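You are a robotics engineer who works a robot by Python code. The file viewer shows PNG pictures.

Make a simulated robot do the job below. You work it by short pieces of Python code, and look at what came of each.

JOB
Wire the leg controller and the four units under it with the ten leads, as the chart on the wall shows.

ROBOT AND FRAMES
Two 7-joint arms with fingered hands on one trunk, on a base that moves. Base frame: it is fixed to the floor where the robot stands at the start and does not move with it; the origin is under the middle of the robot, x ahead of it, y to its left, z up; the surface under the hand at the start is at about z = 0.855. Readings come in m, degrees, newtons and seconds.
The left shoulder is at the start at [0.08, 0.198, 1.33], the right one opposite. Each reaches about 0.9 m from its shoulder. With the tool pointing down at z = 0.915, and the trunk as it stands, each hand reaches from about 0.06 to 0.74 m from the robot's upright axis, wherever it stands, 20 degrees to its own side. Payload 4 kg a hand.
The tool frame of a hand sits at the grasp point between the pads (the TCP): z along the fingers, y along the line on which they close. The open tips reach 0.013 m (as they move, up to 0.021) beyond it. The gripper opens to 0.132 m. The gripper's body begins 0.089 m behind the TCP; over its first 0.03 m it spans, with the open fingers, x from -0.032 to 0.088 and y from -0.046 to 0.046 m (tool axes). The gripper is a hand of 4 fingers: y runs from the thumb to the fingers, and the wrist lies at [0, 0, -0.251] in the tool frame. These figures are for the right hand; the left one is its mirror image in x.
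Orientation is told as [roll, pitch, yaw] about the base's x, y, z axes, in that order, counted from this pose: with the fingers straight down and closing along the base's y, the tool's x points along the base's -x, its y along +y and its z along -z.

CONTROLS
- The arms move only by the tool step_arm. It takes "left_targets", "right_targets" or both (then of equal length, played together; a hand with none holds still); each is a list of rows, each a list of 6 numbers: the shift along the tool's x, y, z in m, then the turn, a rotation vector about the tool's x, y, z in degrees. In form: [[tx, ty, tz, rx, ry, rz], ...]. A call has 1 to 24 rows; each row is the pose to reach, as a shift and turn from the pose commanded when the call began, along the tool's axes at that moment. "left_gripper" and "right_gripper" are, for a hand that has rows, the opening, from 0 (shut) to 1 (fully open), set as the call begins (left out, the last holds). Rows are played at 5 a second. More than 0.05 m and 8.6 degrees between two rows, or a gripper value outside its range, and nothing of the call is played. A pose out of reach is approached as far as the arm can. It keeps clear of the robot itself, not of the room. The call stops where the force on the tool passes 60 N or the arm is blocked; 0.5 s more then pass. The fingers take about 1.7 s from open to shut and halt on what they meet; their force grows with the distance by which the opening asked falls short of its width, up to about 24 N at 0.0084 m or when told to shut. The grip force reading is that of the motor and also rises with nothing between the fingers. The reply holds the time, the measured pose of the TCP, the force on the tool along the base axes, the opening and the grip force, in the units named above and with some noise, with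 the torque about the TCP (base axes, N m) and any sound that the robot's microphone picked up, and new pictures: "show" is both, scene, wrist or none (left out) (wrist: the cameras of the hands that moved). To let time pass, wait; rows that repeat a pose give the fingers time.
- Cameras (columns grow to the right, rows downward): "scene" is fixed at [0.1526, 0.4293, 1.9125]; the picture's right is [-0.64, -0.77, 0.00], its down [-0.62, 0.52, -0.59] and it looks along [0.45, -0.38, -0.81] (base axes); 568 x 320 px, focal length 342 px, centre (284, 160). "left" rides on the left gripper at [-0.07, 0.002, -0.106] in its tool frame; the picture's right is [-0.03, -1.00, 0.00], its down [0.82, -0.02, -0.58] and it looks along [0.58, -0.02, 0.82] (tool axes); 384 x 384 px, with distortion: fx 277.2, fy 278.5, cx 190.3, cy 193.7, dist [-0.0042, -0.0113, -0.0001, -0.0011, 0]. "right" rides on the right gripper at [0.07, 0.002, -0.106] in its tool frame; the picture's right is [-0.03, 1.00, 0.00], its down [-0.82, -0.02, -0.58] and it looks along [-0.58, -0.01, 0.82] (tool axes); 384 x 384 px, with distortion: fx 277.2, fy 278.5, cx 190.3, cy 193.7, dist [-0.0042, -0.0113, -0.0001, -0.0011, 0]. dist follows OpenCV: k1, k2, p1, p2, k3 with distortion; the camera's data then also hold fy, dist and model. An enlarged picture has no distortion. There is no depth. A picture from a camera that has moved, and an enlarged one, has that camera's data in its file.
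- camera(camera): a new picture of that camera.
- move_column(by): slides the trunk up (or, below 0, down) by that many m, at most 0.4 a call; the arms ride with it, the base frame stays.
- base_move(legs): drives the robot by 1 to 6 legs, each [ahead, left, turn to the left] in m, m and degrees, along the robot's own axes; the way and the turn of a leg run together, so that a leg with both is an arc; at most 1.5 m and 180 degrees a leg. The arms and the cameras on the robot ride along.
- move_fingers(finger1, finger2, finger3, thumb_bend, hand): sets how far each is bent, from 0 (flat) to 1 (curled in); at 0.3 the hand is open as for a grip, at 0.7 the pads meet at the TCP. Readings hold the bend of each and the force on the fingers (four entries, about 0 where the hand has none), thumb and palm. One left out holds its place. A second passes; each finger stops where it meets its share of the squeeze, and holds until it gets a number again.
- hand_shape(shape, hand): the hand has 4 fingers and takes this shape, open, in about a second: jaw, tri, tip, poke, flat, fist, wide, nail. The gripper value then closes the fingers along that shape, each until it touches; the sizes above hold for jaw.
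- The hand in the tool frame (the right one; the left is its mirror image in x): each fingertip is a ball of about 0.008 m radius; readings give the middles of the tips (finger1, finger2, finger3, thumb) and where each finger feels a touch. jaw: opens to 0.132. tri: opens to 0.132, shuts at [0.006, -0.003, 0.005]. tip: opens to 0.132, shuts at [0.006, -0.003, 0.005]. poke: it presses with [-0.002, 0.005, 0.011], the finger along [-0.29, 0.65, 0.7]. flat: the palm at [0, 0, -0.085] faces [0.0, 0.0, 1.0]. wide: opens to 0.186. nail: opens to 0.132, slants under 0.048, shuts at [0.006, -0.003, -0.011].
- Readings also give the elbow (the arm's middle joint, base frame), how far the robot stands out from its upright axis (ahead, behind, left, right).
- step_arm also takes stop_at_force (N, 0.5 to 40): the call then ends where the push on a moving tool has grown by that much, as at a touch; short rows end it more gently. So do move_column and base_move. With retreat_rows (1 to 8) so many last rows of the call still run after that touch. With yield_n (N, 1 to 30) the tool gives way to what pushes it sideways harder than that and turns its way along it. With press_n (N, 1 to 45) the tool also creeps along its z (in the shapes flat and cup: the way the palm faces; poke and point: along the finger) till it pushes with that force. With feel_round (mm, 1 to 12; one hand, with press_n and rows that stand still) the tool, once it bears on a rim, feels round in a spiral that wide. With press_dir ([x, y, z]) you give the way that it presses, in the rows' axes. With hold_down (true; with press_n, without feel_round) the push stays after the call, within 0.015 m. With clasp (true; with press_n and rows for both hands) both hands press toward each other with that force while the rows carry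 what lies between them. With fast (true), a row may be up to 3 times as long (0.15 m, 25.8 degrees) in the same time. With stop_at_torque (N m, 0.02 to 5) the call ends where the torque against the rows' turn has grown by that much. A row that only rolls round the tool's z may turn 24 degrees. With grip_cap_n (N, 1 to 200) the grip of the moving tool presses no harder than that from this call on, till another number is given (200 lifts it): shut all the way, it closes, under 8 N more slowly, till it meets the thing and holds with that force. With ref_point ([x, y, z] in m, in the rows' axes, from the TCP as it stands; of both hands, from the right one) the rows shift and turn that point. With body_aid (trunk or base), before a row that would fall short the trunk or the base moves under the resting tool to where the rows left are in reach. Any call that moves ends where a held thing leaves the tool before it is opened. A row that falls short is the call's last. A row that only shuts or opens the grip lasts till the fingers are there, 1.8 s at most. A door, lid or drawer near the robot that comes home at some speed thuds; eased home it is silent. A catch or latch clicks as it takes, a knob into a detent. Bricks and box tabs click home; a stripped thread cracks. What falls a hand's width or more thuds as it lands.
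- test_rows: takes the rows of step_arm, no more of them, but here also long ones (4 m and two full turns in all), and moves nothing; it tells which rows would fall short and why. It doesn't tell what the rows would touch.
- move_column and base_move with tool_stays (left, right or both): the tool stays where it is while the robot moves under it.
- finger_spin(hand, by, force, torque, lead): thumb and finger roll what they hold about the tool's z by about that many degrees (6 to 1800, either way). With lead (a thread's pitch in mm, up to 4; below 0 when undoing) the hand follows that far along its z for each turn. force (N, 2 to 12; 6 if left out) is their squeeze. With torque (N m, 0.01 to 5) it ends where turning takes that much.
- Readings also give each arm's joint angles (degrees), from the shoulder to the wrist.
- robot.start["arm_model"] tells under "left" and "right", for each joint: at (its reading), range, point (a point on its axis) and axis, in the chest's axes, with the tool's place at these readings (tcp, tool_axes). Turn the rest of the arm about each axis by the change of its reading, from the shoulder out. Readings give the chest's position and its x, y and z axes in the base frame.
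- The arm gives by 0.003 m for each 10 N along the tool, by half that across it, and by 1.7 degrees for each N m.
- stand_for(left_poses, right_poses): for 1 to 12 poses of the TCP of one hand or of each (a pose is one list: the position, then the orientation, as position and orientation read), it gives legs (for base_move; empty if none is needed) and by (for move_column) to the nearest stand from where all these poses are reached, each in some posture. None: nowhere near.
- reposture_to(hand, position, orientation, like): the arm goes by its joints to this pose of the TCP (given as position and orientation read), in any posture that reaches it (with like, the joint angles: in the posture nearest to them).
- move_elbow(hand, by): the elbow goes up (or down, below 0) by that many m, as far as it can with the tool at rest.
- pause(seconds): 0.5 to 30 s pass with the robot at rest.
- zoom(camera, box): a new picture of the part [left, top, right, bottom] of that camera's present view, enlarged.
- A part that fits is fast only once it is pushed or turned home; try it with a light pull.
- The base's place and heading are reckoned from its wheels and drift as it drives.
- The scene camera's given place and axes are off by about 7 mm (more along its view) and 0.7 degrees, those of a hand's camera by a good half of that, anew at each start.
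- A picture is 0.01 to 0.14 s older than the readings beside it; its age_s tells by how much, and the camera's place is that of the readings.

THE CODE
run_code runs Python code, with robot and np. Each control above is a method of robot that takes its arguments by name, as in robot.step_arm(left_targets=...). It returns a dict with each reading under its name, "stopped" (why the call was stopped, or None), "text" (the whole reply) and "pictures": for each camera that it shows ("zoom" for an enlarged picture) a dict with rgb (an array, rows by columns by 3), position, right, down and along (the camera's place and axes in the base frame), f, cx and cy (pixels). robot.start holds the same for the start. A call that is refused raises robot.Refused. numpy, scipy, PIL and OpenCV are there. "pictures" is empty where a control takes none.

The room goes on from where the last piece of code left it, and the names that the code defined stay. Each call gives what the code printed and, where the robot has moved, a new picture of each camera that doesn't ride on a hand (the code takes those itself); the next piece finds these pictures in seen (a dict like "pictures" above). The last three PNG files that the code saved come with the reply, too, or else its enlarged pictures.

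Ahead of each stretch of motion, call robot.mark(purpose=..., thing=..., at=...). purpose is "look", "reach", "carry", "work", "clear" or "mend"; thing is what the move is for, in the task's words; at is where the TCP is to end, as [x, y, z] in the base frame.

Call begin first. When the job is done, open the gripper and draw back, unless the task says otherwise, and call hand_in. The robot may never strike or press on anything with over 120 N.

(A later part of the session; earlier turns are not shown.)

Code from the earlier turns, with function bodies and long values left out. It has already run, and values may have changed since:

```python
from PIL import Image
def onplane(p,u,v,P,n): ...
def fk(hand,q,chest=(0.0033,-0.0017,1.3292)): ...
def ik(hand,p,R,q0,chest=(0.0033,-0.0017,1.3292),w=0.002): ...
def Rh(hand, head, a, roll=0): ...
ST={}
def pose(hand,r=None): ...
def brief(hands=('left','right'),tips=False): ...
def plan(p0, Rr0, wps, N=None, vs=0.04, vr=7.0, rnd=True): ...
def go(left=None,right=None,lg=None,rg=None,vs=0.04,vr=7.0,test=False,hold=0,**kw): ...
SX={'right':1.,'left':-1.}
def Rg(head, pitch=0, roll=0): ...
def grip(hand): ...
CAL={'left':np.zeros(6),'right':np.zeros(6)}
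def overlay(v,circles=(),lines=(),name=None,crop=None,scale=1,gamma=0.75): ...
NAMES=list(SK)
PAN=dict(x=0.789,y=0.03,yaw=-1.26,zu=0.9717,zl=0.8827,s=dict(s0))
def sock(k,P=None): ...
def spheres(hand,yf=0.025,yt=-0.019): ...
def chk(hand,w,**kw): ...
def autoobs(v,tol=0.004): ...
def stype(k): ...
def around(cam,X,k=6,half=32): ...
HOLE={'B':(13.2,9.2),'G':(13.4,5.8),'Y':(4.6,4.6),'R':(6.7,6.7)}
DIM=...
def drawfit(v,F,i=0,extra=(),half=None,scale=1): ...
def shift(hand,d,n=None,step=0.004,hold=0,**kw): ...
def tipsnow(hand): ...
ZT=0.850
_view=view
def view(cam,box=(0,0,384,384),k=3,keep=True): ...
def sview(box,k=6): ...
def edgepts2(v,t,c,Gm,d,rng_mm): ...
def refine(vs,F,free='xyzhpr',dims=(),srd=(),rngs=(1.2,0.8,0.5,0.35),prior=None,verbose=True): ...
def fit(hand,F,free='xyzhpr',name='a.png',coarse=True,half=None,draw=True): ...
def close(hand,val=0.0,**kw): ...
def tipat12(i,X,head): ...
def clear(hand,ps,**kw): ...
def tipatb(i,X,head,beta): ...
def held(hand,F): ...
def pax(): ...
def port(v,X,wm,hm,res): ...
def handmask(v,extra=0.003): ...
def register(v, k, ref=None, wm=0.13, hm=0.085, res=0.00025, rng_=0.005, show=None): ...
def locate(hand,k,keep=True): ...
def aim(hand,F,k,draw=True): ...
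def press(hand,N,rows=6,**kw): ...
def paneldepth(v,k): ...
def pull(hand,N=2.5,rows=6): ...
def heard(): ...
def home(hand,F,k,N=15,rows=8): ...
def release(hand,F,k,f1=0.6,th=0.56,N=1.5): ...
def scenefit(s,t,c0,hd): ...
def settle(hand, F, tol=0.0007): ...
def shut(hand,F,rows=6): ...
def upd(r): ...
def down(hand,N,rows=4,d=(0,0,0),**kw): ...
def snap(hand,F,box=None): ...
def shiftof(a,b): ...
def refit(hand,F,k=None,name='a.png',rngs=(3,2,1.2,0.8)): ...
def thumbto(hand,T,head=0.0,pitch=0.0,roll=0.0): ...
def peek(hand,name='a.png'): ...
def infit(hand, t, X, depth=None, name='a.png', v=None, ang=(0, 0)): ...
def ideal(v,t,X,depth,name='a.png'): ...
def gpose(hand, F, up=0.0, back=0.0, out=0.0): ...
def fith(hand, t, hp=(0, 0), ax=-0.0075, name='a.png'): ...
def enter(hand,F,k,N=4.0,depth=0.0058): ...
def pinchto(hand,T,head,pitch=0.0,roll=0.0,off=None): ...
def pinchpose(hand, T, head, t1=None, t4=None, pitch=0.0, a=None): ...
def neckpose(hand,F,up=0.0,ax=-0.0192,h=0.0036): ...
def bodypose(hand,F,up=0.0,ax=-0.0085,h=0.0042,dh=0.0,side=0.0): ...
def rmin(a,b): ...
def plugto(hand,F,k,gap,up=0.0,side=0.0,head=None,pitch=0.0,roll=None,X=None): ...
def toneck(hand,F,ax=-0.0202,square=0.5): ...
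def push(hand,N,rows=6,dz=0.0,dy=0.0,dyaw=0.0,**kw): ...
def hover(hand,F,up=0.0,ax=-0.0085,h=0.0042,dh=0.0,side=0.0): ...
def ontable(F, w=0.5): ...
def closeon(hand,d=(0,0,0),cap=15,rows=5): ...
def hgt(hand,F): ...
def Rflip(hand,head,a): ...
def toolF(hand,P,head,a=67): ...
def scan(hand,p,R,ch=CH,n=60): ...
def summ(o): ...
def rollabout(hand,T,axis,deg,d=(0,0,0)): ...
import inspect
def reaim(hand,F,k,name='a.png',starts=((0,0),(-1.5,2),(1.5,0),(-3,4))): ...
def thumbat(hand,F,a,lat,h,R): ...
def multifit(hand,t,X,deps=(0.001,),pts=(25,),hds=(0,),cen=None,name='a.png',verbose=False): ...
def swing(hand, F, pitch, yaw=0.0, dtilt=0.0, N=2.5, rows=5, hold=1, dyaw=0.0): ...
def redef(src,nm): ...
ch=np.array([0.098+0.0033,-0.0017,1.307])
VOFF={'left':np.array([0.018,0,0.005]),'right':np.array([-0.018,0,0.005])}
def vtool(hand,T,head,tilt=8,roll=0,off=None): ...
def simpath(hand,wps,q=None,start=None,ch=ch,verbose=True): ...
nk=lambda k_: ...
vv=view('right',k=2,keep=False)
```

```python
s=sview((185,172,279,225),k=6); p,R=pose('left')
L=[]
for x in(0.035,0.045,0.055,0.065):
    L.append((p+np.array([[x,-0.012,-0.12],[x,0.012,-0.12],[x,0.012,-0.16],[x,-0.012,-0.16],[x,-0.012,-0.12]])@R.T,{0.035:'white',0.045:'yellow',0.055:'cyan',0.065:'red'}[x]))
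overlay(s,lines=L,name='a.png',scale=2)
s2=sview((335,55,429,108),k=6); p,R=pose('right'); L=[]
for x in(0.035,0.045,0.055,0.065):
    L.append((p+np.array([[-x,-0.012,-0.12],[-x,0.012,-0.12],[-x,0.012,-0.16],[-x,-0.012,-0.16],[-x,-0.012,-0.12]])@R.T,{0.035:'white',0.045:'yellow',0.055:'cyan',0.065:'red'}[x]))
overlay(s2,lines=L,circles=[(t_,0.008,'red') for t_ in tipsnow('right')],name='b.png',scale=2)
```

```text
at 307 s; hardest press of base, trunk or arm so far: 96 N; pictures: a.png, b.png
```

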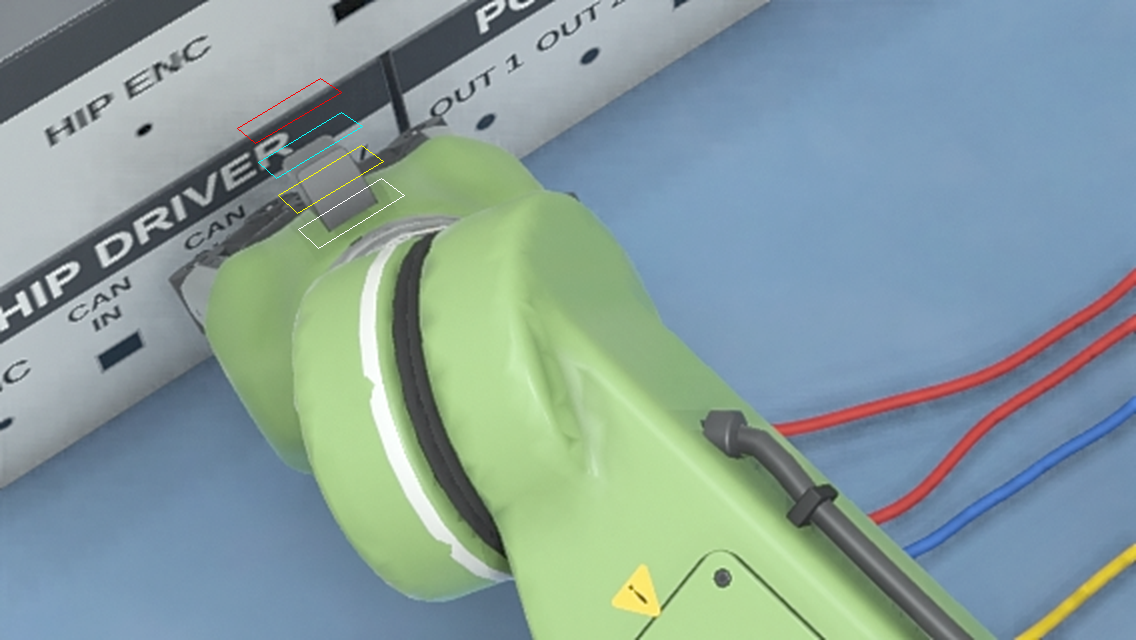

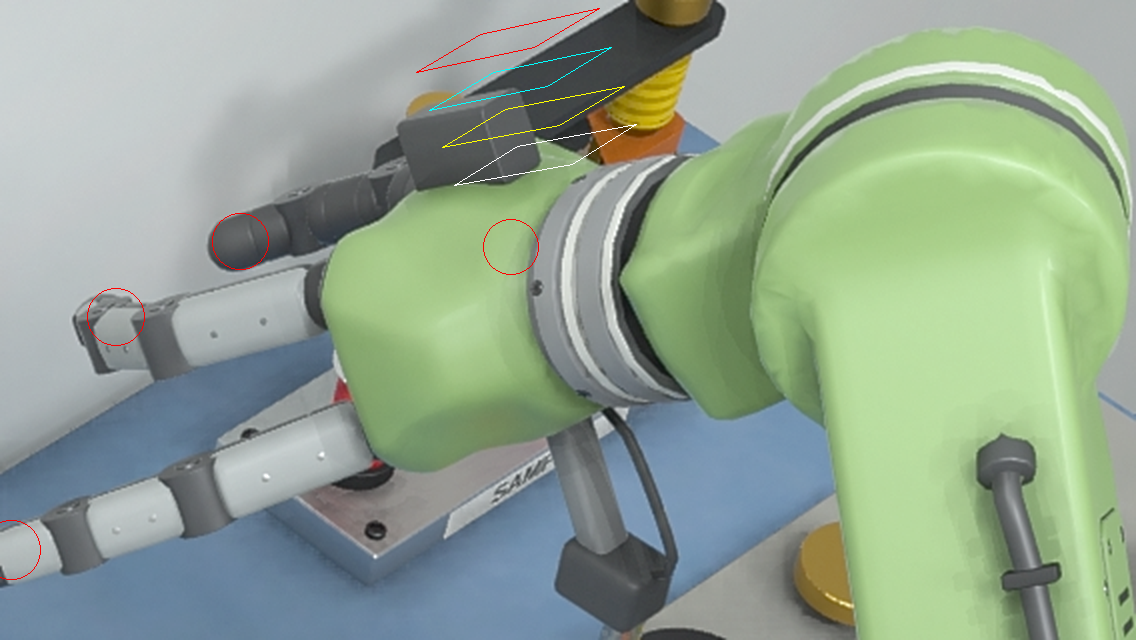

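```python
MODE={'left':'T','right':'V'}; VT=6.0
def PAIR(hand): return [1,2] if MODE[hand]=='V' else [0,3]
def inplug(hand,F): return ((tipsnow(hand)[PAIR(hand)]-F['c'])@F['G']*1000).round(1)
redef(inspect.getsource(hgt).replace('[[0,3]]','[PAIR(hand)]'),'hgt')
for nm_ in('push','fit','multifit','swing','peek','fith','infit','refit'):
    redef(inspect.getsource(globals()[nm_]).replace('[[0,3]]','[PAIR(hand)]'),nm_)
_spheresT=spheres
def spheres(hand,yf=0.025,yt=-0.019):
    if MODE[hand]!='V': return _spheresT(hand,yf,yt)
    sp=[]; tp=np.array(ST[hand+'_fingertips'])
    def chain(pts,rs,nm):
        for i in range(len(pts)-1):
            for s in np.linspace(0,1,4): sp.append((np.array(pts[i])*(1-s)+np.array(pts[i+1])*s,rs[i]*(1-s)+rs[i+1]*s,nm+str(i)))
    for i,sg in((1,1),(2,-1)):
        y=abs(tp[i][1]); chain([(-0.018,sg*y,tp[i][2]),(-0.018,sg*(0.040+(y-0.025)*0.85),-0.008),(-0.018,sg*(0.053+(y-0.025)*0.4),-0.037),(-0.018,sg*0.035,-0.09)],[.008,.0105,.013,.013],'f%d_'%(i+1))
    for i,sg in((0,1),(3,-1)):
        chain([(0.018,sg*0.101,-0.012),(0.018,sg*0.092,-0.032),(0.018,sg*0.072,-0.055),(0.018,sg*0.035,-0.09)],[.009,.0105,.013,.013],'f1_' if i==0 else 'th_')
    for x in(-0.02,0.02):
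        for y in(-0.031,0,0.031):
            for z in(-0.10,-0.125): sp.append((np.array([x,y,z]),0.016,'palm'))
    sp+=[(np.array([-0.046,0,-0.119]),0.010,'box'),(np.array([-0.046,0,-0.140]),0.010,'box'),(np.array([0.076,0.002,-0.115]),0.019,'cam'),(np.array([0,0,-0.16]),0.04,'flange'),(np.array([0,0,-0.21]),0.05,'wrist'),(np.array([0,0,-0.25]),0.06,'wrist')]
    return np.array([s[0]*[SX[hand],1,1] for s in sp]),np.array([s[1] for s in sp]),[s[2] for s in sp]
def vtool(hand,T,head,tilt=None,roll=0,off=None):
    R=Rh(hand,head,VT if tilt is None else tilt,roll); return np.array(T,float)-R@(VOFF[hand] if off is None else np.array(off)),R
p,R=pose('left')
wl=[(p+[-0.006,0.003,0.008],R),(p+[-0.025,0.006,0.04],R),vtool('left',[0.66,0.30,0.99],35,20)]
wr=[vtool('right',[0.645,-0.205,1.07],-90)]
chk('left',wl); chk('right',wr); go(left=wl,right=wr,test=True)
robot.mark(purpose='clear',thing='red plug in HIP 48V; right hand toward the red lead\'s other plug',at=wl[-1][0].tolist())
go(left=wl,right=wr,vs=0.03,vr=7); brief(tips=True)
```

```text
left clearance mm {'panel': (13.4, 'f3_0'), 'table': (29.1, 'f1_0')}
right clearance mm {}
15 rows: every row is in reach
left fingertips at the last pose, as now bent (base frame): [[0.65, 0.255, 0.976], [0.635, 0.305, 1.036], [0.659, 0.286, 1.01], [0.631, 0.279, 0.98]]
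right fingertips at the last pose, as now bent (base frame): [[0.747, -0.167, 1.082], [0.671, -0.205, 1.066], [0.619, -0.205, 1.065], [0.545, -0.166, 1.084]]
t 310.8 stopped: None
  left [0.6454 0.2879 0.9895] [0.1, 20.0, -145.2] F [0.1, -0.3, 0.6] open 0.0163 grip 0.0 ff [0.0, 0.0, 0.0, 0.0, 0.0, 0.1] q [   6.  -20.   86.   53.   34. -125.  -21.]
    tips [[-0.0187, 0.0314, 0.0065], [0.0187, -0.0186, -0.0444], [0.0178, 0.0102, -0.0153], [-0.0184, 0.0002, 0.0036]] [0.56, 1.0, 0.83, 0.82]
  right [ 0.6465 -0.1849  1.0716] [0.3, -6.3, -90.0] F [-1.0, 0.2, -0.3] open 0.1879 grip 0.0 ff [0.1, 0.0, 0.1, 0.0, 0.1, 0.1] q [  -5.    8.   97.   12.   62. -159.   71.]
    tips [[0.0174, 0.1004, -0.0118], [-0.0177, 0.0202, 0.0068], [-0.018, -0.0204, 0.0057], [0.019, -0.1009, -0.0136]] [0.03, 0.63, 0.63, 0.0]
   ["left joints allow a turn about the tool's z of: [160.0, -190.0]", "right joints allow a turn about the tool's z of: [100.0, -240.0]", 'hardest press of base, trunk or arm so far: 96 N', 'stops so far: 1']
at 311 s; hardest press of base, trunk or arm so far: 96 N; pictures: scene
```

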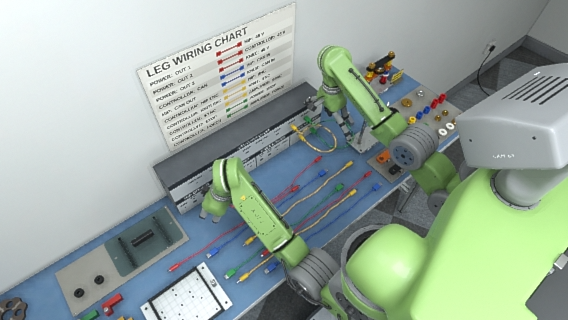

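```python
s=sview((270,130,365,184),k=6); FR=scenefit(s,'R',(0.658,-0.168),-90)
robot.mark(purpose='reach',thing='red plug, right end of the first red lead',at=[0.66,-0.128,0.864])
upd(robot.base_move(legs=[[0,0.07,0]])); brief(); print([l for l in ST['text'].split('\n') if l.startswith(('chest','robot x'))])
upd(robot.move_fingers(finger2=0.672,finger3=0.672,hand='right'))
def vneck(hand,F,up=0.0,ax=-0.0192,h=0.0022,tilt=None,off=None,side=0.0):
    hd=F['ang'][0]; off=np.array(ST[hand+'_fingertips'])[[1,2]].mean(0) if off is None else off
    return vtool(hand,F['c']+Rg(hd)@[ax,side,h+up],hd,tilt,off=off)
w=[vneck('right',FR,up=0.03)]; chk('right',w)
```

```text
R c [ 0.6562 -0.1651  0.8565] head/pitch/roll [-87.5   0.    0. ] {} med px 0.23 [158]
t 312.4 stopped: None
  left [0.6452 0.3608 0.9876] [0.2, 19.9, -145.2] F [-0.3, 0.1, 0.5] open 0.0163 grip 0.0 ff [0.0, 0.0, 0.0, 0.0, 0.0, 0.0] q [   6.  -20.   86.   53.   34. -125.  -21.]
  right [ 0.6466 -0.1123  1.0728] [-0.1, -6.3, -90.1] F [0.2, 0.8, 0.0] open 0.1879 grip 0.0 ff [0.0, 0.1, 0.1, 0.1, 0.1, 0.0] q [  -5.    8.   97.   11.   63. -159.   71.]
   ['hardest press of base, trunk or arm so far: 96 N', 'stops so far: 1']
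['robot x, y, heading: [0.0984, 0.069, -0.0]', 'chest position: [0.1021, 0.0742, 1.3066]', 'chest axes: [[1.0, -0.0007, -0.0024], [0.0006, 1.0, -0.0033], [0.0024, 0.0033, 1.0]]']
right clearance mm {'panel': (10.8, 'f1_0')}
at 313 s; hardest press of base, trunk or arm so far: 96 N; pictures: scene, 1614_zoom.png, 1615_zoom.png, 1616_zoom.png
```

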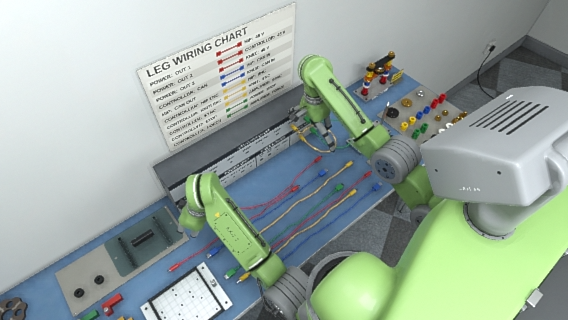

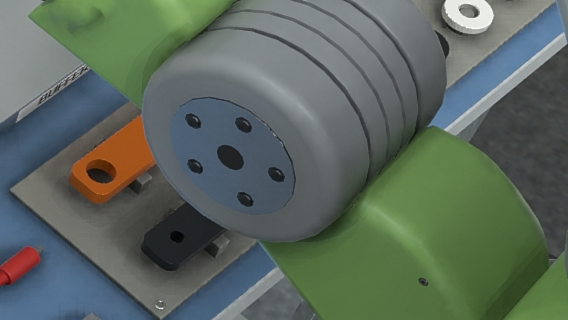

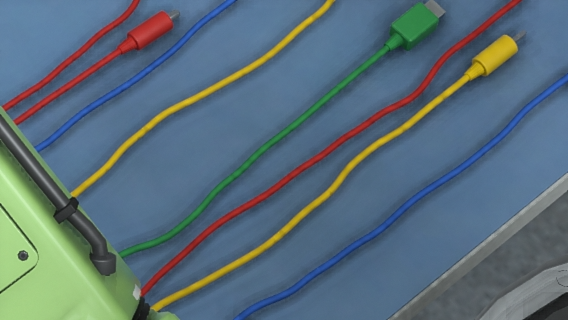

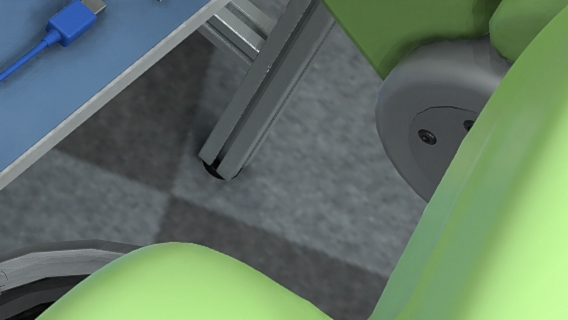

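```python
ch=np.array([0.1013,0.069,1.307])
w=[vneck('right',FR,up=0.02)]; chk('right',w)
go(right=w,vs=0.04,hold=1); brief(('right',),tips=True)
FR=fit('right',dict(FR,ang=np.array([FR['ang'][0],0,0])),free='xyzh'); print(hgt('right',FR))
vv=view('right',k=2,keep=False); overlay(vv,name='b.png')
```

```text
right clearance mm {'panel': (10.8, 'f1_0'), 'table': (20.4, 'f2_0')}
t 315.0 stopped: None
  right [ 0.6547 -0.1266  0.8814] [-0.2, -6.3, -87.5] F [0.0, 0.1, 0.5] open 0.1879 grip 0.0 ff [0.0, 0.0, 0.0, 0.0, 0.0, 0.0] q [  -4.    0.   66.   36.   40. -128.   46.]
    tips [[0.0174, 0.1004, -0.0118], [-0.0185, 0.0129, 0.0054], [-0.0175, -0.0128, 0.0048], [0.019, -0.1009, -0.0136]] [0.03, 0.67, 0.67, 0.0]
   ["right joints allow a turn about the tool's z of: [130.0, -230.0]", 'hardest press of base, trunk or arm so far: 96 N', 'stops so far: 1']
R c [ 0.6564 -0.1668  0.8551] hpr [-87.7   0.    0. ] {} {} med px 0.27 [[154, 66, 19]]
  pinch in plug mm [-57.6  -0.1  19.4] plug-in-hand hpr [-0.2 43.7  0.3] tips [[-21.3, 12.9, 22.9], [-22.3, -12.8, 23.5]]
h 23.23 along -21.8 dist 25.7
at 315 s; hardest press of base, trunk or arm so far: 96 N; pictures: scene, a.png, b.png
```

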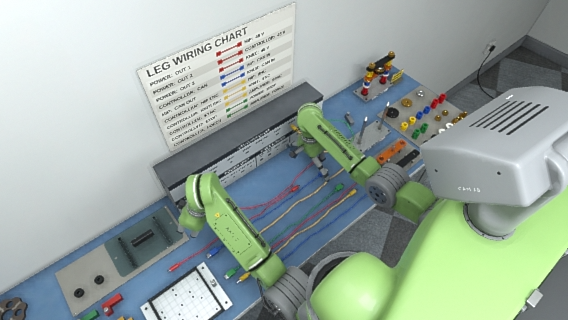

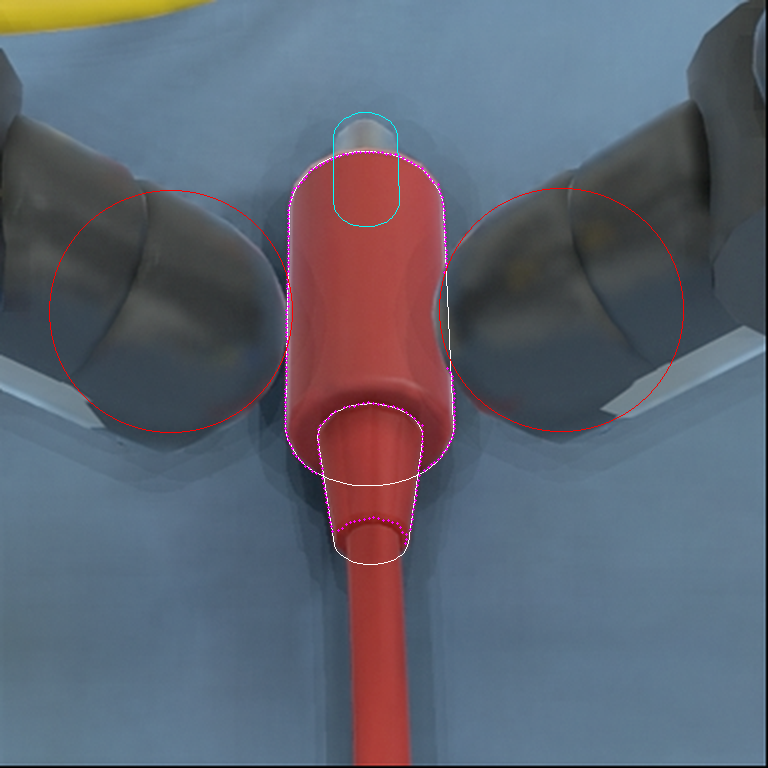

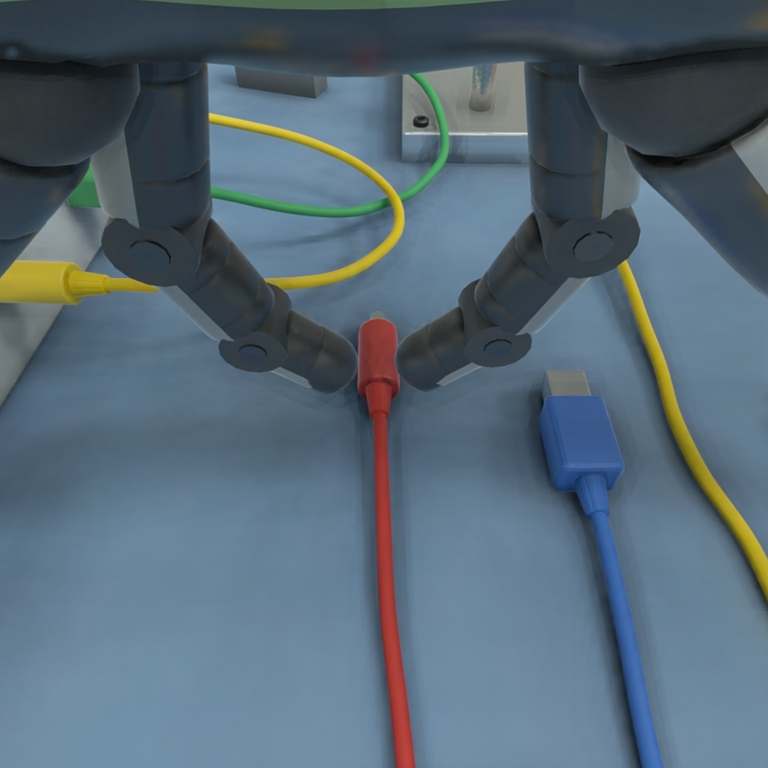

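```python
Fh=ontable(FR,0.8); Fh['c'][2]=0.8565; print(Fh['c'])
go(right=[vneck('right',Fh,up=0.003)],vs=0.012)
print(((tipsnow('right')[[1,2]][:,2]-ZT)*1000).round(1),ST['right_contact_force'])
tgt=vneck('right',Fh,up=-0.0018)
shift('right',tgt[0]-pose('right')[0],n=4,stop_at_force=2.0); brief(('right',),tips=True); print(ST.get('right_touch'))
print(((tipsnow('right')[[1,2]][:,2]-ZT)*1000).round(1))
FR=fit('right',Fh,free='xyzh',coarse=False); print(hgt('right',FR),inplug('right',Fh))
```

```text
[ 0.6564 -0.1656  0.8565]
[11.9 12.4] [0.3, 0.1, 0.0]
t 317.2 stopped: stopped in row 4 (right hand): the force on the tool changed by as much as was asked; the commanded pose now lies on the row's line, as far along as the tool got
  right [ 0.6545 -0.1294  0.8638] [0.1, -5.8, -87.4] F [0.5, -0.3, 0.0] open 0.1879 grip 0.0 ff [0.0, 0.0, 0.1, 0.0, 0.0, 0.0] q [  -3.    0.   63.   37.   38. -124.   43.]
    tips [[0.0174, 0.1004, -0.0118], [-0.0187, 0.0136, 0.0053], [-0.0175, -0.0128, 0.0048], [0.019, -0.1009, -0.0136]] [0.03, 0.67, 0.67, 0.0]
   ["right joints allow a turn about the tool's z of: [130.0, -230.0]", 'hardest press of base, trunk or arm so far: 96 N', 'stops so far: 1', "stopped in row 4 (right hand): the force on the tool changed by as much as was asked; the commanded pose now lies on the row's line, as far along as the tool got"]
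None
[10.4 10.8]
R c [ 0.6562 -0.1676  0.8566] hpr [-87.5   0.    0. ] {} {} med px 0.31 [[161, 66, 16]]
  pinch in plug mm [-55.6  -0.1   0.4] plug-in-hand hpr [-0.2 44.2  0. ] tips [[-19.1, 13.6, 3.8], [-20.3, -12.8, 4.2]]
h 3.99 along -19.7 dist 26.4 [[-17.2  13.3   3.9]
 [-18.3 -13.1   4.3]]
at 317 s; hardest press of base, trunk or arm so far: 96 N; pictures: scene, a.png
```

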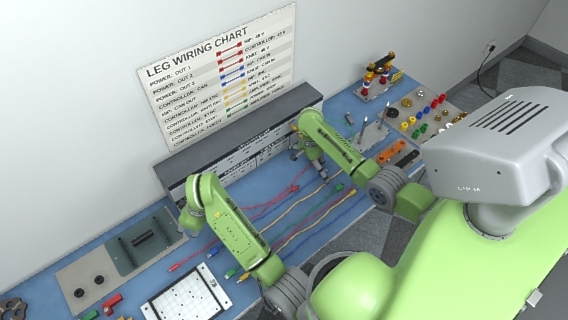

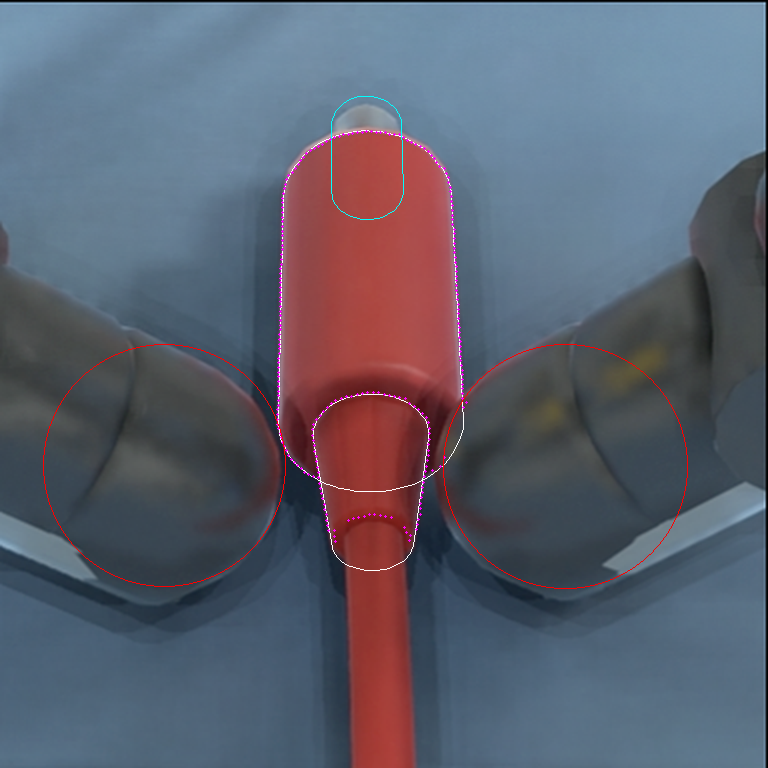

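```python
p,R=pose('right'); dd=R.T@[0,0,-1.]
upd(robot.step_arm(right_targets=[[0,0,0,0,0,0]]*4,press_n=1.5,press_dir=[float(a) for a in dd])); brief(('right',),tips=True); print(ST.get('right_touch'),ST.get('right_mean force'))
print(((tipsnow('right')[[1,2]][:,2]-ZT)*1000).round(1))
FR=fit('right',FR,free='xyzh',coarse=False); print(hgt('right',FR))
```

```text
t 318.5 stopped: None
  right [ 0.6561 -0.128   0.8633] [0.2, -5.8, -87.4] F [-0.5, 0.7, 2.9] open 0.1879 grip 0.9 ff [0.0, 1.3, 0.7, 0.0, 0.0, 0.0] q [  -3.    0.   63.   37.   38. -124.   43.]
    tips [[0.0174, 0.1004, -0.0118], [-0.0175, 0.0133, 0.0044], [-0.0175, -0.0128, 0.0048], [0.019, -0.1009, -0.0136]] [0.03, 0.67, 0.67, 0.0]
   ["right joints allow a turn about the tool's z of: [130.0, -230.0]", 'hardest press of base, trunk or arm so far: 96 N', 'stops so far: 1']
[None, [-0.0138, 0.0116, 0.0151], [-0.0139, -0.0119, 0.0144], None] [0.11, -0.35, 1.18]
[10.7 10.2]
R c [ 0.6577 -0.1675  0.856 ] hpr [-87.6   0.    0. ] {} {} med px 0.33 [[170, 66, 15]]
  pinch in plug mm [-56.9  -0.    0.5] plug-in-hand hpr [-0.3 44.2  0. ] tips [[-21.7, 13.4, 4.7], [-21.6, -12.7, 4.2]]
h 4.47 along -21.7 dist 26.1
at 318 s; hardest press of base, trunk or arm so far: 96 N; pictures: scene, a.png
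```

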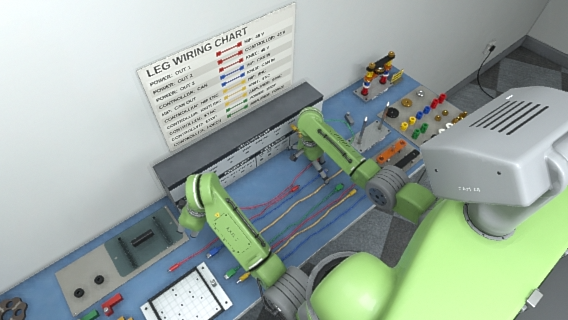

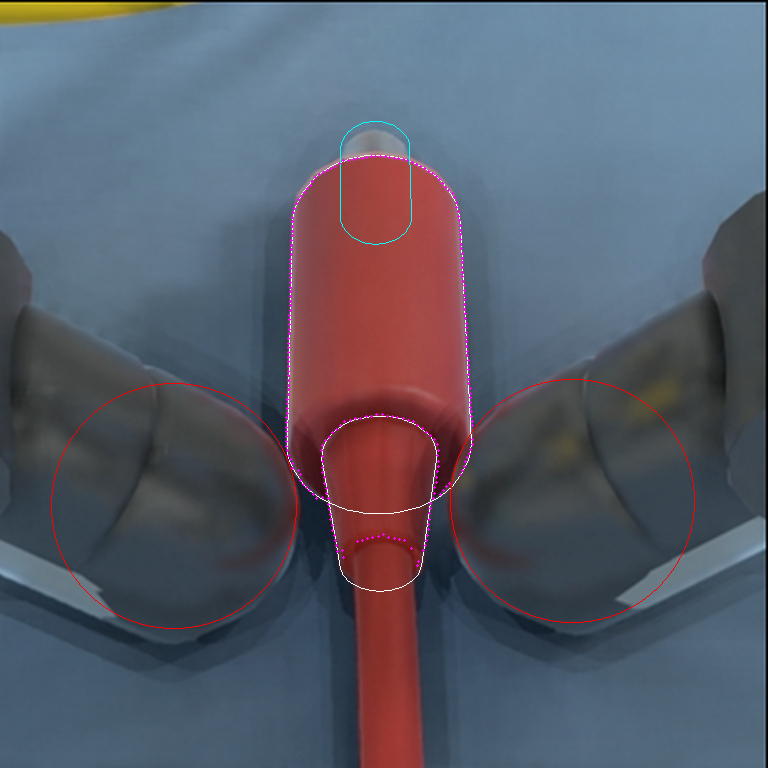

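```python
T=tipsnow('right')[[1,2]].mean(0); ax_=np.array([np.sin(np.radians(-87.5)),-np.cos(np.radians(-87.5)),0])  # points to the plug's right
fw=Rg(-87.5)[:,0]; lf=Rg(-87.5)[:,1]
w=[rollabout('right',T,lf,4.0,d=fw*0.002+[0,0,0.0001])]
print(((w[0][0]+np.array(ST['right_fingertips'])@w[0][1].T)[:,2]-ZT)*1000)
go(right=w,vs=0.002,vr=2.5)
print(ST['right_contact_force'],((tipsnow('right')[[1,2]][:,2]-ZT)*1000).round(1),ST.get('right_touch'))
upd(robot.move_fingers(finger2=0.715,finger3=0.715,hand='right')); brief(('right',),tips=True); print(ST.get('right_touch'))
print(((tipsnow('right')[[1,2]][:,2]-ZT)*1000).round(1))
FR=fit('right',FR,free='xyzhp',coarse=False); print(hgt('right',FR))
```

```text
[26.2501 10.8399 10.3459 27.2721]
STOPPED stopped in row 2 (right hand): the held thing left the tool; the commanded pose is now the measured one
[0.8, 0.5, 0.8] [10.3  9.8] [None, [-0.0141, 0.0104, 0.0145], None, None]
t 320.7 stopped: None
  right [ 0.6552 -0.1288  0.8648] [0.2, -2.0, -87.5] F [-0.1, 0.1, -0.1] open 0.188 grip 5.7 ff [0.0, 5.7, 6.0, 0.1, 0.0, 0.0] q [  -1.   -0.   64.   37.   42. -124.   42.]
    tips [[0.0178, 0.1005, -0.0118], [-0.0171, 0.0081, 0.0052], [-0.0183, -0.0084, 0.0047], [0.019, -0.1009, -0.0136]] [0.03, 0.7, 0.7, 0.0]
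   ['hardest press of base, trunk or arm so far: 96 N', 'stops so far: 1']
[None, [-0.0192, 0.0028, 0.007], [-0.019, -0.0028, 0.0076], None]
[10.2 10.7]
R c [ 0.6572 -0.1657  0.8571] hpr [-87.3  -1.8   0. ] {} {} med px 0.12 [[122, 10, 18]]
  pinch in plug mm [-54.8  -0.2   0.4] plug-in-hand hpr [ 0.3 46.2 -0.4] tips [[-19.7, 7.8, 2.5], [-18.6, -8.7, 3.1]]
h 2.79 along -19.1 dist 16.6
at 321 s; hardest press of base, trunk or arm so far: 96 N; pictures: scene, a.png
```

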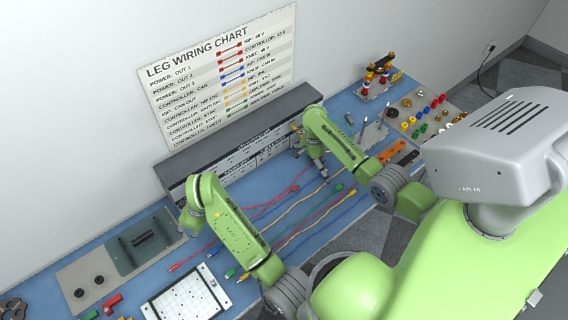

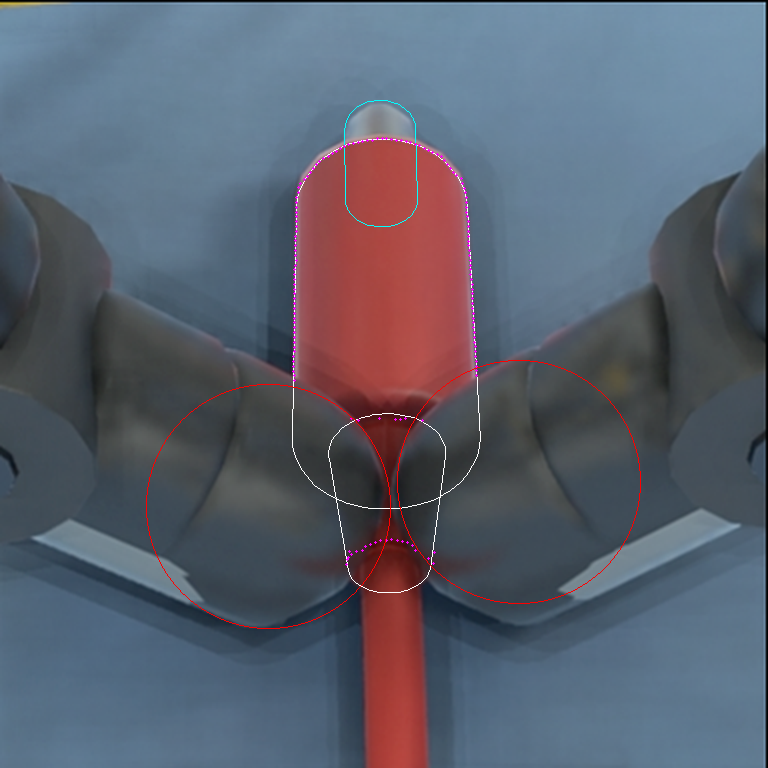

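```python
robot.mark(purpose='carry',thing='red plug to POWER OUT 1',at=vtool('right',nk('p_1')+[-0.012,0,0],0)[0].tolist())
shift('right',[0,0,0.006],n=2,hold=2); brief(('right',),tips=True); print(ST.get('right_touch'))
FR=fit('right',held('right',FR),free='xyzhp',coarse=False); print(hgt('right',FR))
```

```text
t 321.6 stopped: None
  right [ 0.6552 -0.1286  0.869 ] [0.2, -2.0, -87.5] F [-0.1, 0.1, 0.1] open 0.188 grip 6.6 ff [0.0, 6.1, 6.1, 0.0, 0.1, 0.0] q [  -1.   -0.   65.   37.   42. -125.   42.]
    tips [[0.0178, 0.1005, -0.0118], [-0.0171, 0.0081, 0.0052], [-0.0183, -0.0084, 0.0047], [0.019, -0.1009, -0.0136]] [0.03, 0.7, 0.7, 0.0]
   ["right joints allow a turn about the tool's z of: [140.0, -230.0]", 'hardest press of base, trunk or arm so far: 96 N', 'stops so far: 1']
[None, [-0.0195, 0.0028, 0.0074], [-0.0185, -0.003, 0.0072], None]
R c [ 0.6574 -0.1658  0.8599] hpr [-87.1  -4.1   0. ] {} {} med px 0.10 [[117, 10, 13]]
  pinch in plug mm [-55.2  -0.1  -0.5] plug-in-hand hpr [ 0.5 43.9 -0.6] tips [[-20.2, 7.7, 3.1], [-19.2, -8.8, 3.6]]
h 3.34 along -19.7 dist 16.6
at 322 s; hardest press of base, trunk or arm so far: 96 N; pictures: scene, a.png
```

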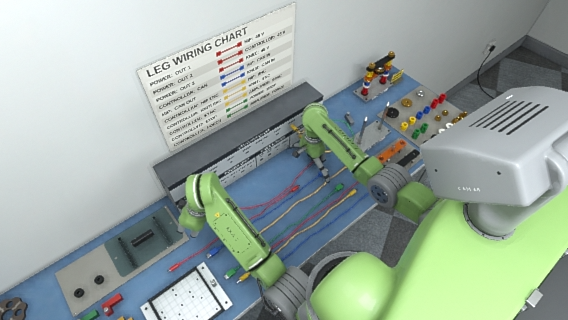

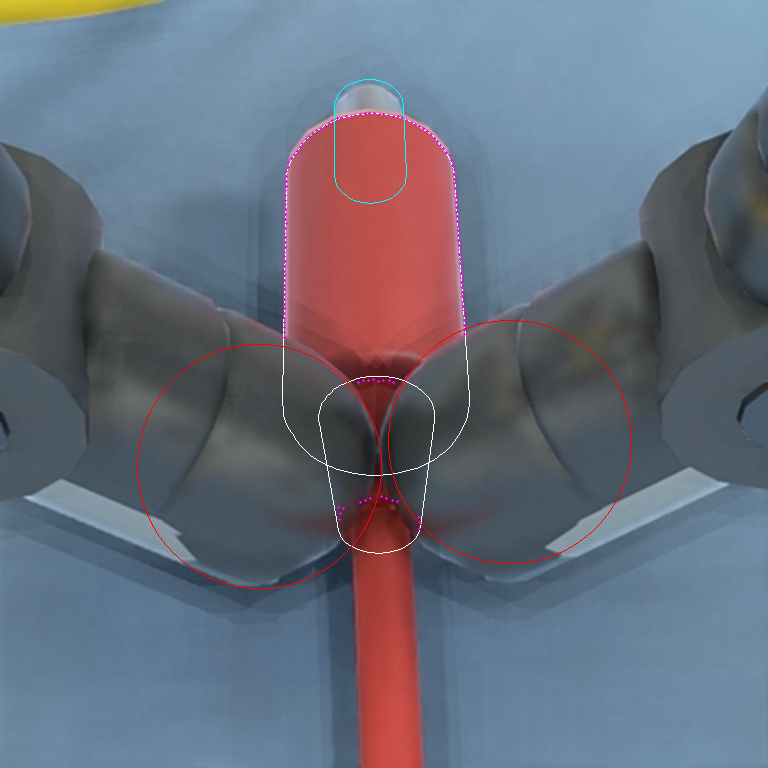

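```python
off=np.array(ST['right_fingertips'])[[1,2]].mean(0)
wr=[vtool('right',[0.666,-0.10,0.870],-70,3,off=off),vtool('right',[0.688,-0.01,0.872],-38,5,off=off)]
wl=[vtool('left',[0.60,0.44,1.0],70,10)]
chk('right',wr); chk('left',wl)
go(right=wr,left=wl,vs=0.018,vr=6); brief(tips=True); print(ST.get('right_touch'))
FR=fit('right',held('right',FR),free='xyzhp',coarse=True); print(hgt('right',FR))
```

```text
right clearance mm {'panel': (10.5, 'f1_0'), 'table': (7.0, 'f2_0')}
left clearance mm {}
t 324.5 stopped: None
  left [0.5927 0.424  1.0011] [0.1, 10.2, -110.0] F [-0.2, -0.1, -0.3] open 0.0163 grip 0.0 ff [0.0, 0.0, 0.0, 0.0, 0.1, 0.0] q [  16.  -17.   96.   37.   47. -142.   16.]
    tips [[-0.0187, 0.0314, 0.0065], [0.0187, -0.0186, -0.0444], [0.0178, 0.0102, -0.0153], [-0.0184, 0.0002, 0.0036]] [0.56, 1.0, 0.83, 0.82]
  right [0.6729 0.0005 0.8754] [-0.1, -5.2, -37.8] F [-0.4, -1.0, 0.1] open 0.188 grip 6.3 ff [0.1, 5.9, 6.0, 0.1, 0.1, 0.0] q [ -17.    7.   59.   36.   38. -122.    6.]
    tips [[0.0178, 0.1005, -0.0118], [-0.0171, 0.0081, 0.0052], [-0.0183, -0.0084, 0.0047], [0.019, -0.1009, -0.0136]] [0.03, 0.7, 0.7, 0.0]
   ["left joints allow a turn about the tool's z of: [200.0, -150.0]", "right joints allow a turn about the tool's z of: [170.0, -190.0]", 'hardest press of base, trunk or arm so far: 96 N', 'stops so far: 1']
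[None, [-0.0191, 0.0032, 0.0071], [-0.0189, -0.0024, 0.0066], None]
R c [ 0.706  -0.0244  0.866 ] hpr [-36.3  -5.1  -0.3] {} {} med px 0.26 [[123, 16, 2]]
  pinch in plug mm [-58.9   1.   -2.4] plug-in-hand hpr [ 2.  39.7 -1.7] tips [[-24.2, 8.1, 3.7], [-23.5, -8.4, 4.3]]
h 4.00 along -23.8 dist 16.6
at 325 s; hardest press of base, trunk or arm so far: 96 N; pictures: scene, a.png
```

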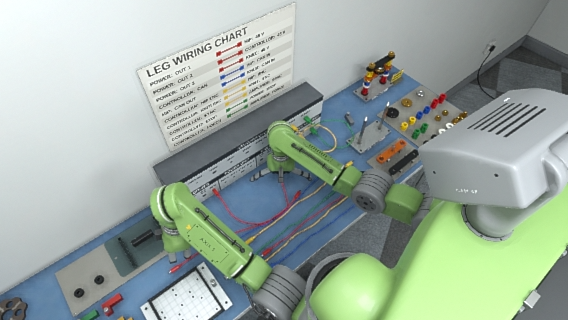

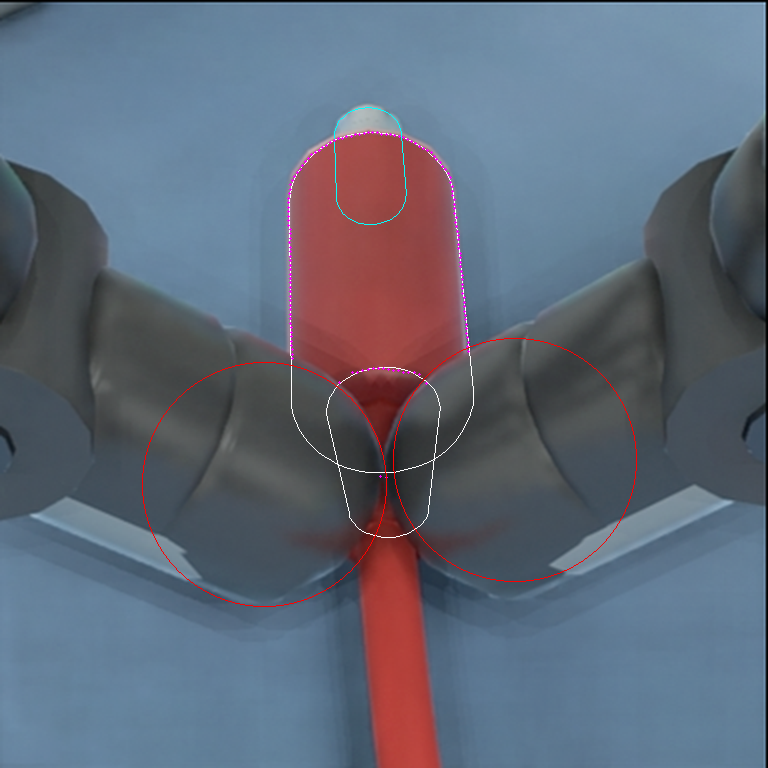

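```python
def vfit(hand,F,al=-0.0195,h=0.0034,name='a.png',wal=1.0,wh=2.0,X=None,starts=(0,-4,4),verbose=True):
    # plug held by the neck between the front fingers
    F0=held(hand,F); T=tipsnow(hand)[[1,2]].mean(0); t=F['t']; v=around(hand,F0['c']+F0['G']@[-0.002,0,0],k=4,half=48); best=None
    def prior(y,dd):
        q=(T*1000-y[:3])@Rg(*y[3:]); return np.array([(q[0]-al*1000)*wal,q[1]*0.3,(q[2]-h*1000)*wh]).repeat(6)*0.6
    for dp in starts:
        ang=F0['ang']+[0,dp,0]
        if t in'RY': ang[2]=0
        Fa=dict(t=t,c=T-Rg(*ang)@[al,0,h],ang=ang)
        try: Fa=refine([v],Fa,free='xyzhp' if t in'RY' else 'xyzhpr',rngs=(2.0,1.3,0.8,0.5,0.35),prior=prior,verbose=False)
        except Exception as e_: continue
        q=(T-Fa['c'])@Fa['G']*1000; sc=np.dot(Fa['n'][0],[1,1,2])/(0.7+Fa['rms'])-4*abs(q[0]-al*1000)-4*abs(q[2]-h*1000)
        if best is None or sc>best[0]: best=(sc,Fa)
    Fa=best[1]; Fa['v']=v; P,hd,pt,rl=grip(hand); Gh=Rg(hd,pt,rl); Fa['rel']=(Gh.T@(Fa['c']-P),Gh.T@Fa['G'])
    if verbose: print('  held',t,'hpr',Fa['ang'].round(1),Fa['n'],'px %.2f'%Fa['rms'],'pinch in plug',((T-Fa['c'])@Fa['G']*1000).round(1),'dist %.1f'%(np.linalg.norm(np.subtract(*tipsnow(hand)[[1,2]]))*1000),'ff',ST[hand+'_finger forces'][1:3])
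    if name: Image.fromarray(drawfit(v,Fa,0,extra=[] if X is None else [(X,0.00315 if t=='R' else 0.0021,'red')],scale=2)).save(name)
    return Fa
def vaim(hand,F,k,**kw):
    X,v=locate(hand,k); F=vfit(hand,F,X=X,**kw); d=DIM[F['t']]; F['X']=X; F['k']=k
    F['e']=(F['c']+F['G']@[d['L']/2+d['tl'],0,0]-X)@Rg(PAN['yaw']); print('  tip rel (in,left,up)',(F['e']*1000).round(2)); F['vs']=v; return F
FR=vfit('right',FR,starts=(0,4,8,-4))
wr=[vtool('right',[0.702,0.085,0.876],-13,6,off=off),vtool('right',[0.713,0.172,0.882],-1,7,off=off)]
chk('right',wr)
go(right=wr,vs=0.018,vr=5,hold=1); brief(('right',),tips=True); print(ST.get('right_touch'))
k='p_1'; FR=vaim('right',FR,k); overlay(FR['vs'],[(FR['X'],0.00315,'red')],name='b.png')
```

```text
held R hpr [-36.3  -0.1   0. ] [[118, 1, 9]] px 0.20 pinch in plug [-22.5  -0.2   6.1] dist 16.6 ff [5.9, 6.0]
right clearance mm {'table': (14.1, 'f2_0')}
t 327.1 stopped: None
  right [0.6947 0.1719 0.8856] [0.1, -6.8, -1.1] F [0.1, 1.2, 0.0] open 0.188 grip 5.5 ff [0.0, 5.9, 5.9, 0.0, 0.0, 0.0] q [ -32.   33.   37.   26.   32. -110.  -22.]
    tips [[0.0178, 0.1005, -0.0118], [-0.0171, 0.0081, 0.0052], [-0.0183, -0.0084, 0.0047], [0.019, -0.1009, -0.0136]] [0.03, 0.7, 0.7, 0.0]
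   ["right joints allow a turn about the tool's z of: [200.0, -150.0]", 'hardest press of base, trunk or arm so far: 96 N', 'stops so far: 1']
[None, [-0.0196, 0.0026, 0.0074], [-0.0191, -0.0035, 0.0073], None]
  p_1 offset [1.95 0.42] matched to scene 0.94 {}
  held R hpr [ 0.8 -0.1  0. ] [[118, 4, 12]] px 0.15 pinch in plug [-19.8  -0.5   3.4] dist 16.6 ff [5.9, 5.9]
  tip rel (in,left,up) [-20.4    2.19  -0.71]
at 327 s; hardest press of base, trunk or arm so far: 96 N; pictures: scene, a.png, b.png
```

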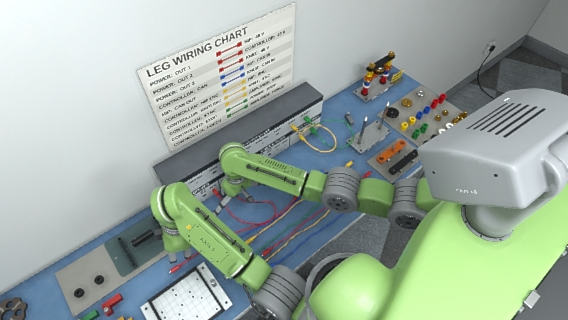

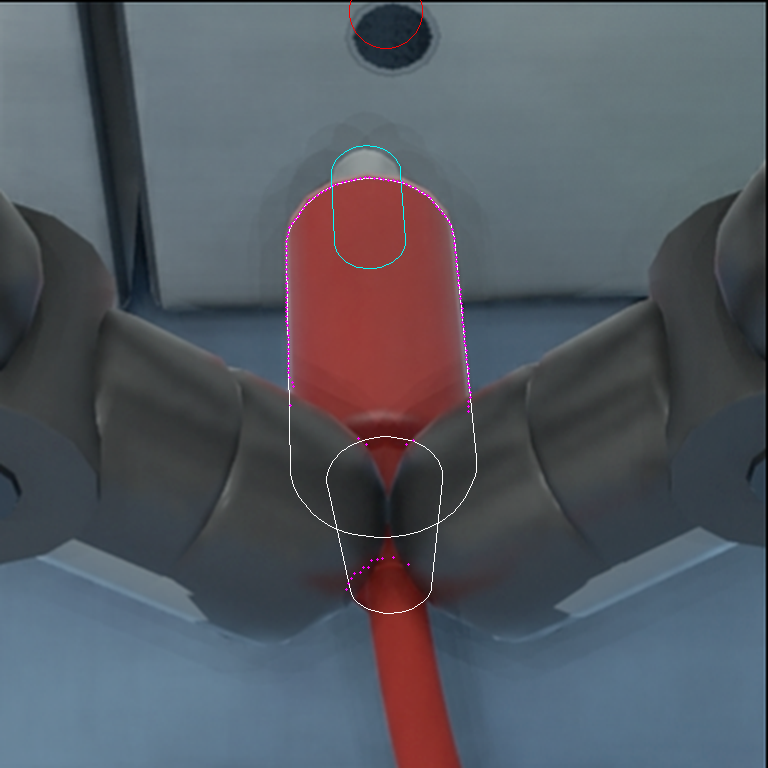

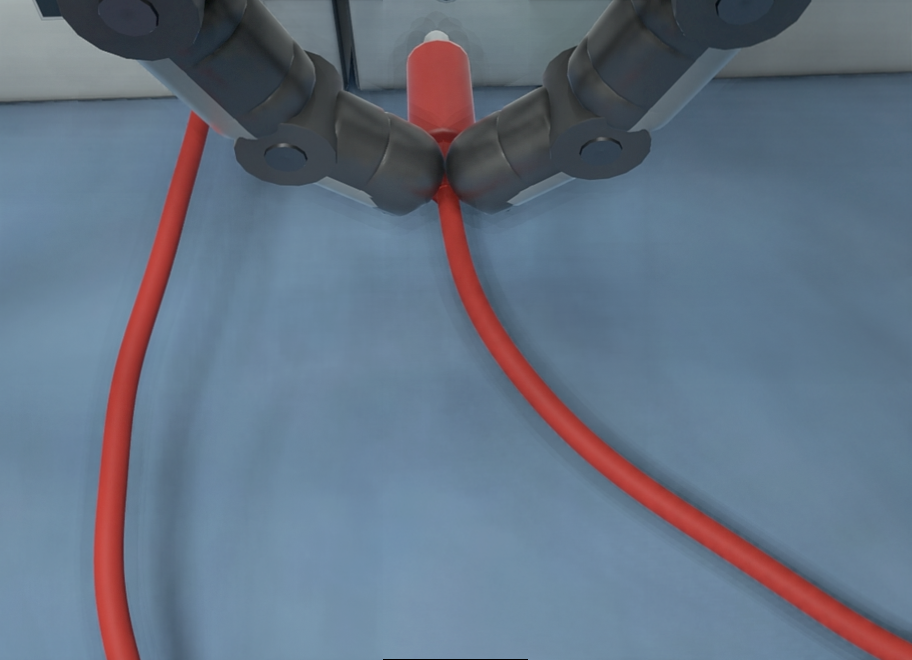

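```python
vv=view('right',(0,150,384,384),k=3,keep=False); det=autoobs(vv,tol=0.007); print(det)
overlay(vv,[(sock(q),0.003,'red') for q in NAMES],name='a.png')
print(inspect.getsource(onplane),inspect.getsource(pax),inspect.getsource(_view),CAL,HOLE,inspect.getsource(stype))
```

```text
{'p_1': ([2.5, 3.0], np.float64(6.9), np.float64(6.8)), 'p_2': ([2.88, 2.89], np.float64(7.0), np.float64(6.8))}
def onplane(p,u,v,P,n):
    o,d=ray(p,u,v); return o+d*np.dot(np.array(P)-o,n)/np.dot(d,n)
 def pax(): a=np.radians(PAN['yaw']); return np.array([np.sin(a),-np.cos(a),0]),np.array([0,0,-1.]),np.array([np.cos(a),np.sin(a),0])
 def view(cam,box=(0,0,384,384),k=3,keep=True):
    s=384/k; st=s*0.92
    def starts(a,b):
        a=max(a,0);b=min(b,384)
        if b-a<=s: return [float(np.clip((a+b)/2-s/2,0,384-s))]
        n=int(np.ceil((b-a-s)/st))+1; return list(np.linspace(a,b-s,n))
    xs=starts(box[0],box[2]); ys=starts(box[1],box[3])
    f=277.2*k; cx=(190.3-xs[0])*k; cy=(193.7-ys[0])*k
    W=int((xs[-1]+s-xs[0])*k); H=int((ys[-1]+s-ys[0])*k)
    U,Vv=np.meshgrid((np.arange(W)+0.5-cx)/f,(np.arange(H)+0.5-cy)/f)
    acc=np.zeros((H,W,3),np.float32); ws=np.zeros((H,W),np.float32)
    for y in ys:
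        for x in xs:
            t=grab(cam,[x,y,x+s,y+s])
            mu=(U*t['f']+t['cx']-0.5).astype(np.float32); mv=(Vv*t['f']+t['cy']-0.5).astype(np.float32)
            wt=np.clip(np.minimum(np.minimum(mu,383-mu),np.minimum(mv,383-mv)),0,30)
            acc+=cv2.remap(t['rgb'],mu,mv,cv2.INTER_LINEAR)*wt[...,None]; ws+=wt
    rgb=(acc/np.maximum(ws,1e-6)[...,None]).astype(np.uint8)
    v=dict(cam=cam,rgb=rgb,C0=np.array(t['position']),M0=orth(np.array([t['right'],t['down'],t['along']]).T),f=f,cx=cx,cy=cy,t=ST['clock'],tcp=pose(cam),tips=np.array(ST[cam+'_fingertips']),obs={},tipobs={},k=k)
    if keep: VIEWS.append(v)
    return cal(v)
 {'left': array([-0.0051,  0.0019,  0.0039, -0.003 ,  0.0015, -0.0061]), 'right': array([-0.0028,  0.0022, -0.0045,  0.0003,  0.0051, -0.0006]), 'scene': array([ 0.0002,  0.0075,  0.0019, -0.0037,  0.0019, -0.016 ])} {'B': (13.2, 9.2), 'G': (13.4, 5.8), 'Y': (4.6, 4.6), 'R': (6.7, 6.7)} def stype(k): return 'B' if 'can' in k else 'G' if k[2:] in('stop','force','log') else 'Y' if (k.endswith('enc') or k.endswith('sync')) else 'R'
at 327 s; hardest press of base, trunk or arm so far: 96 N; pictures: a.png
```

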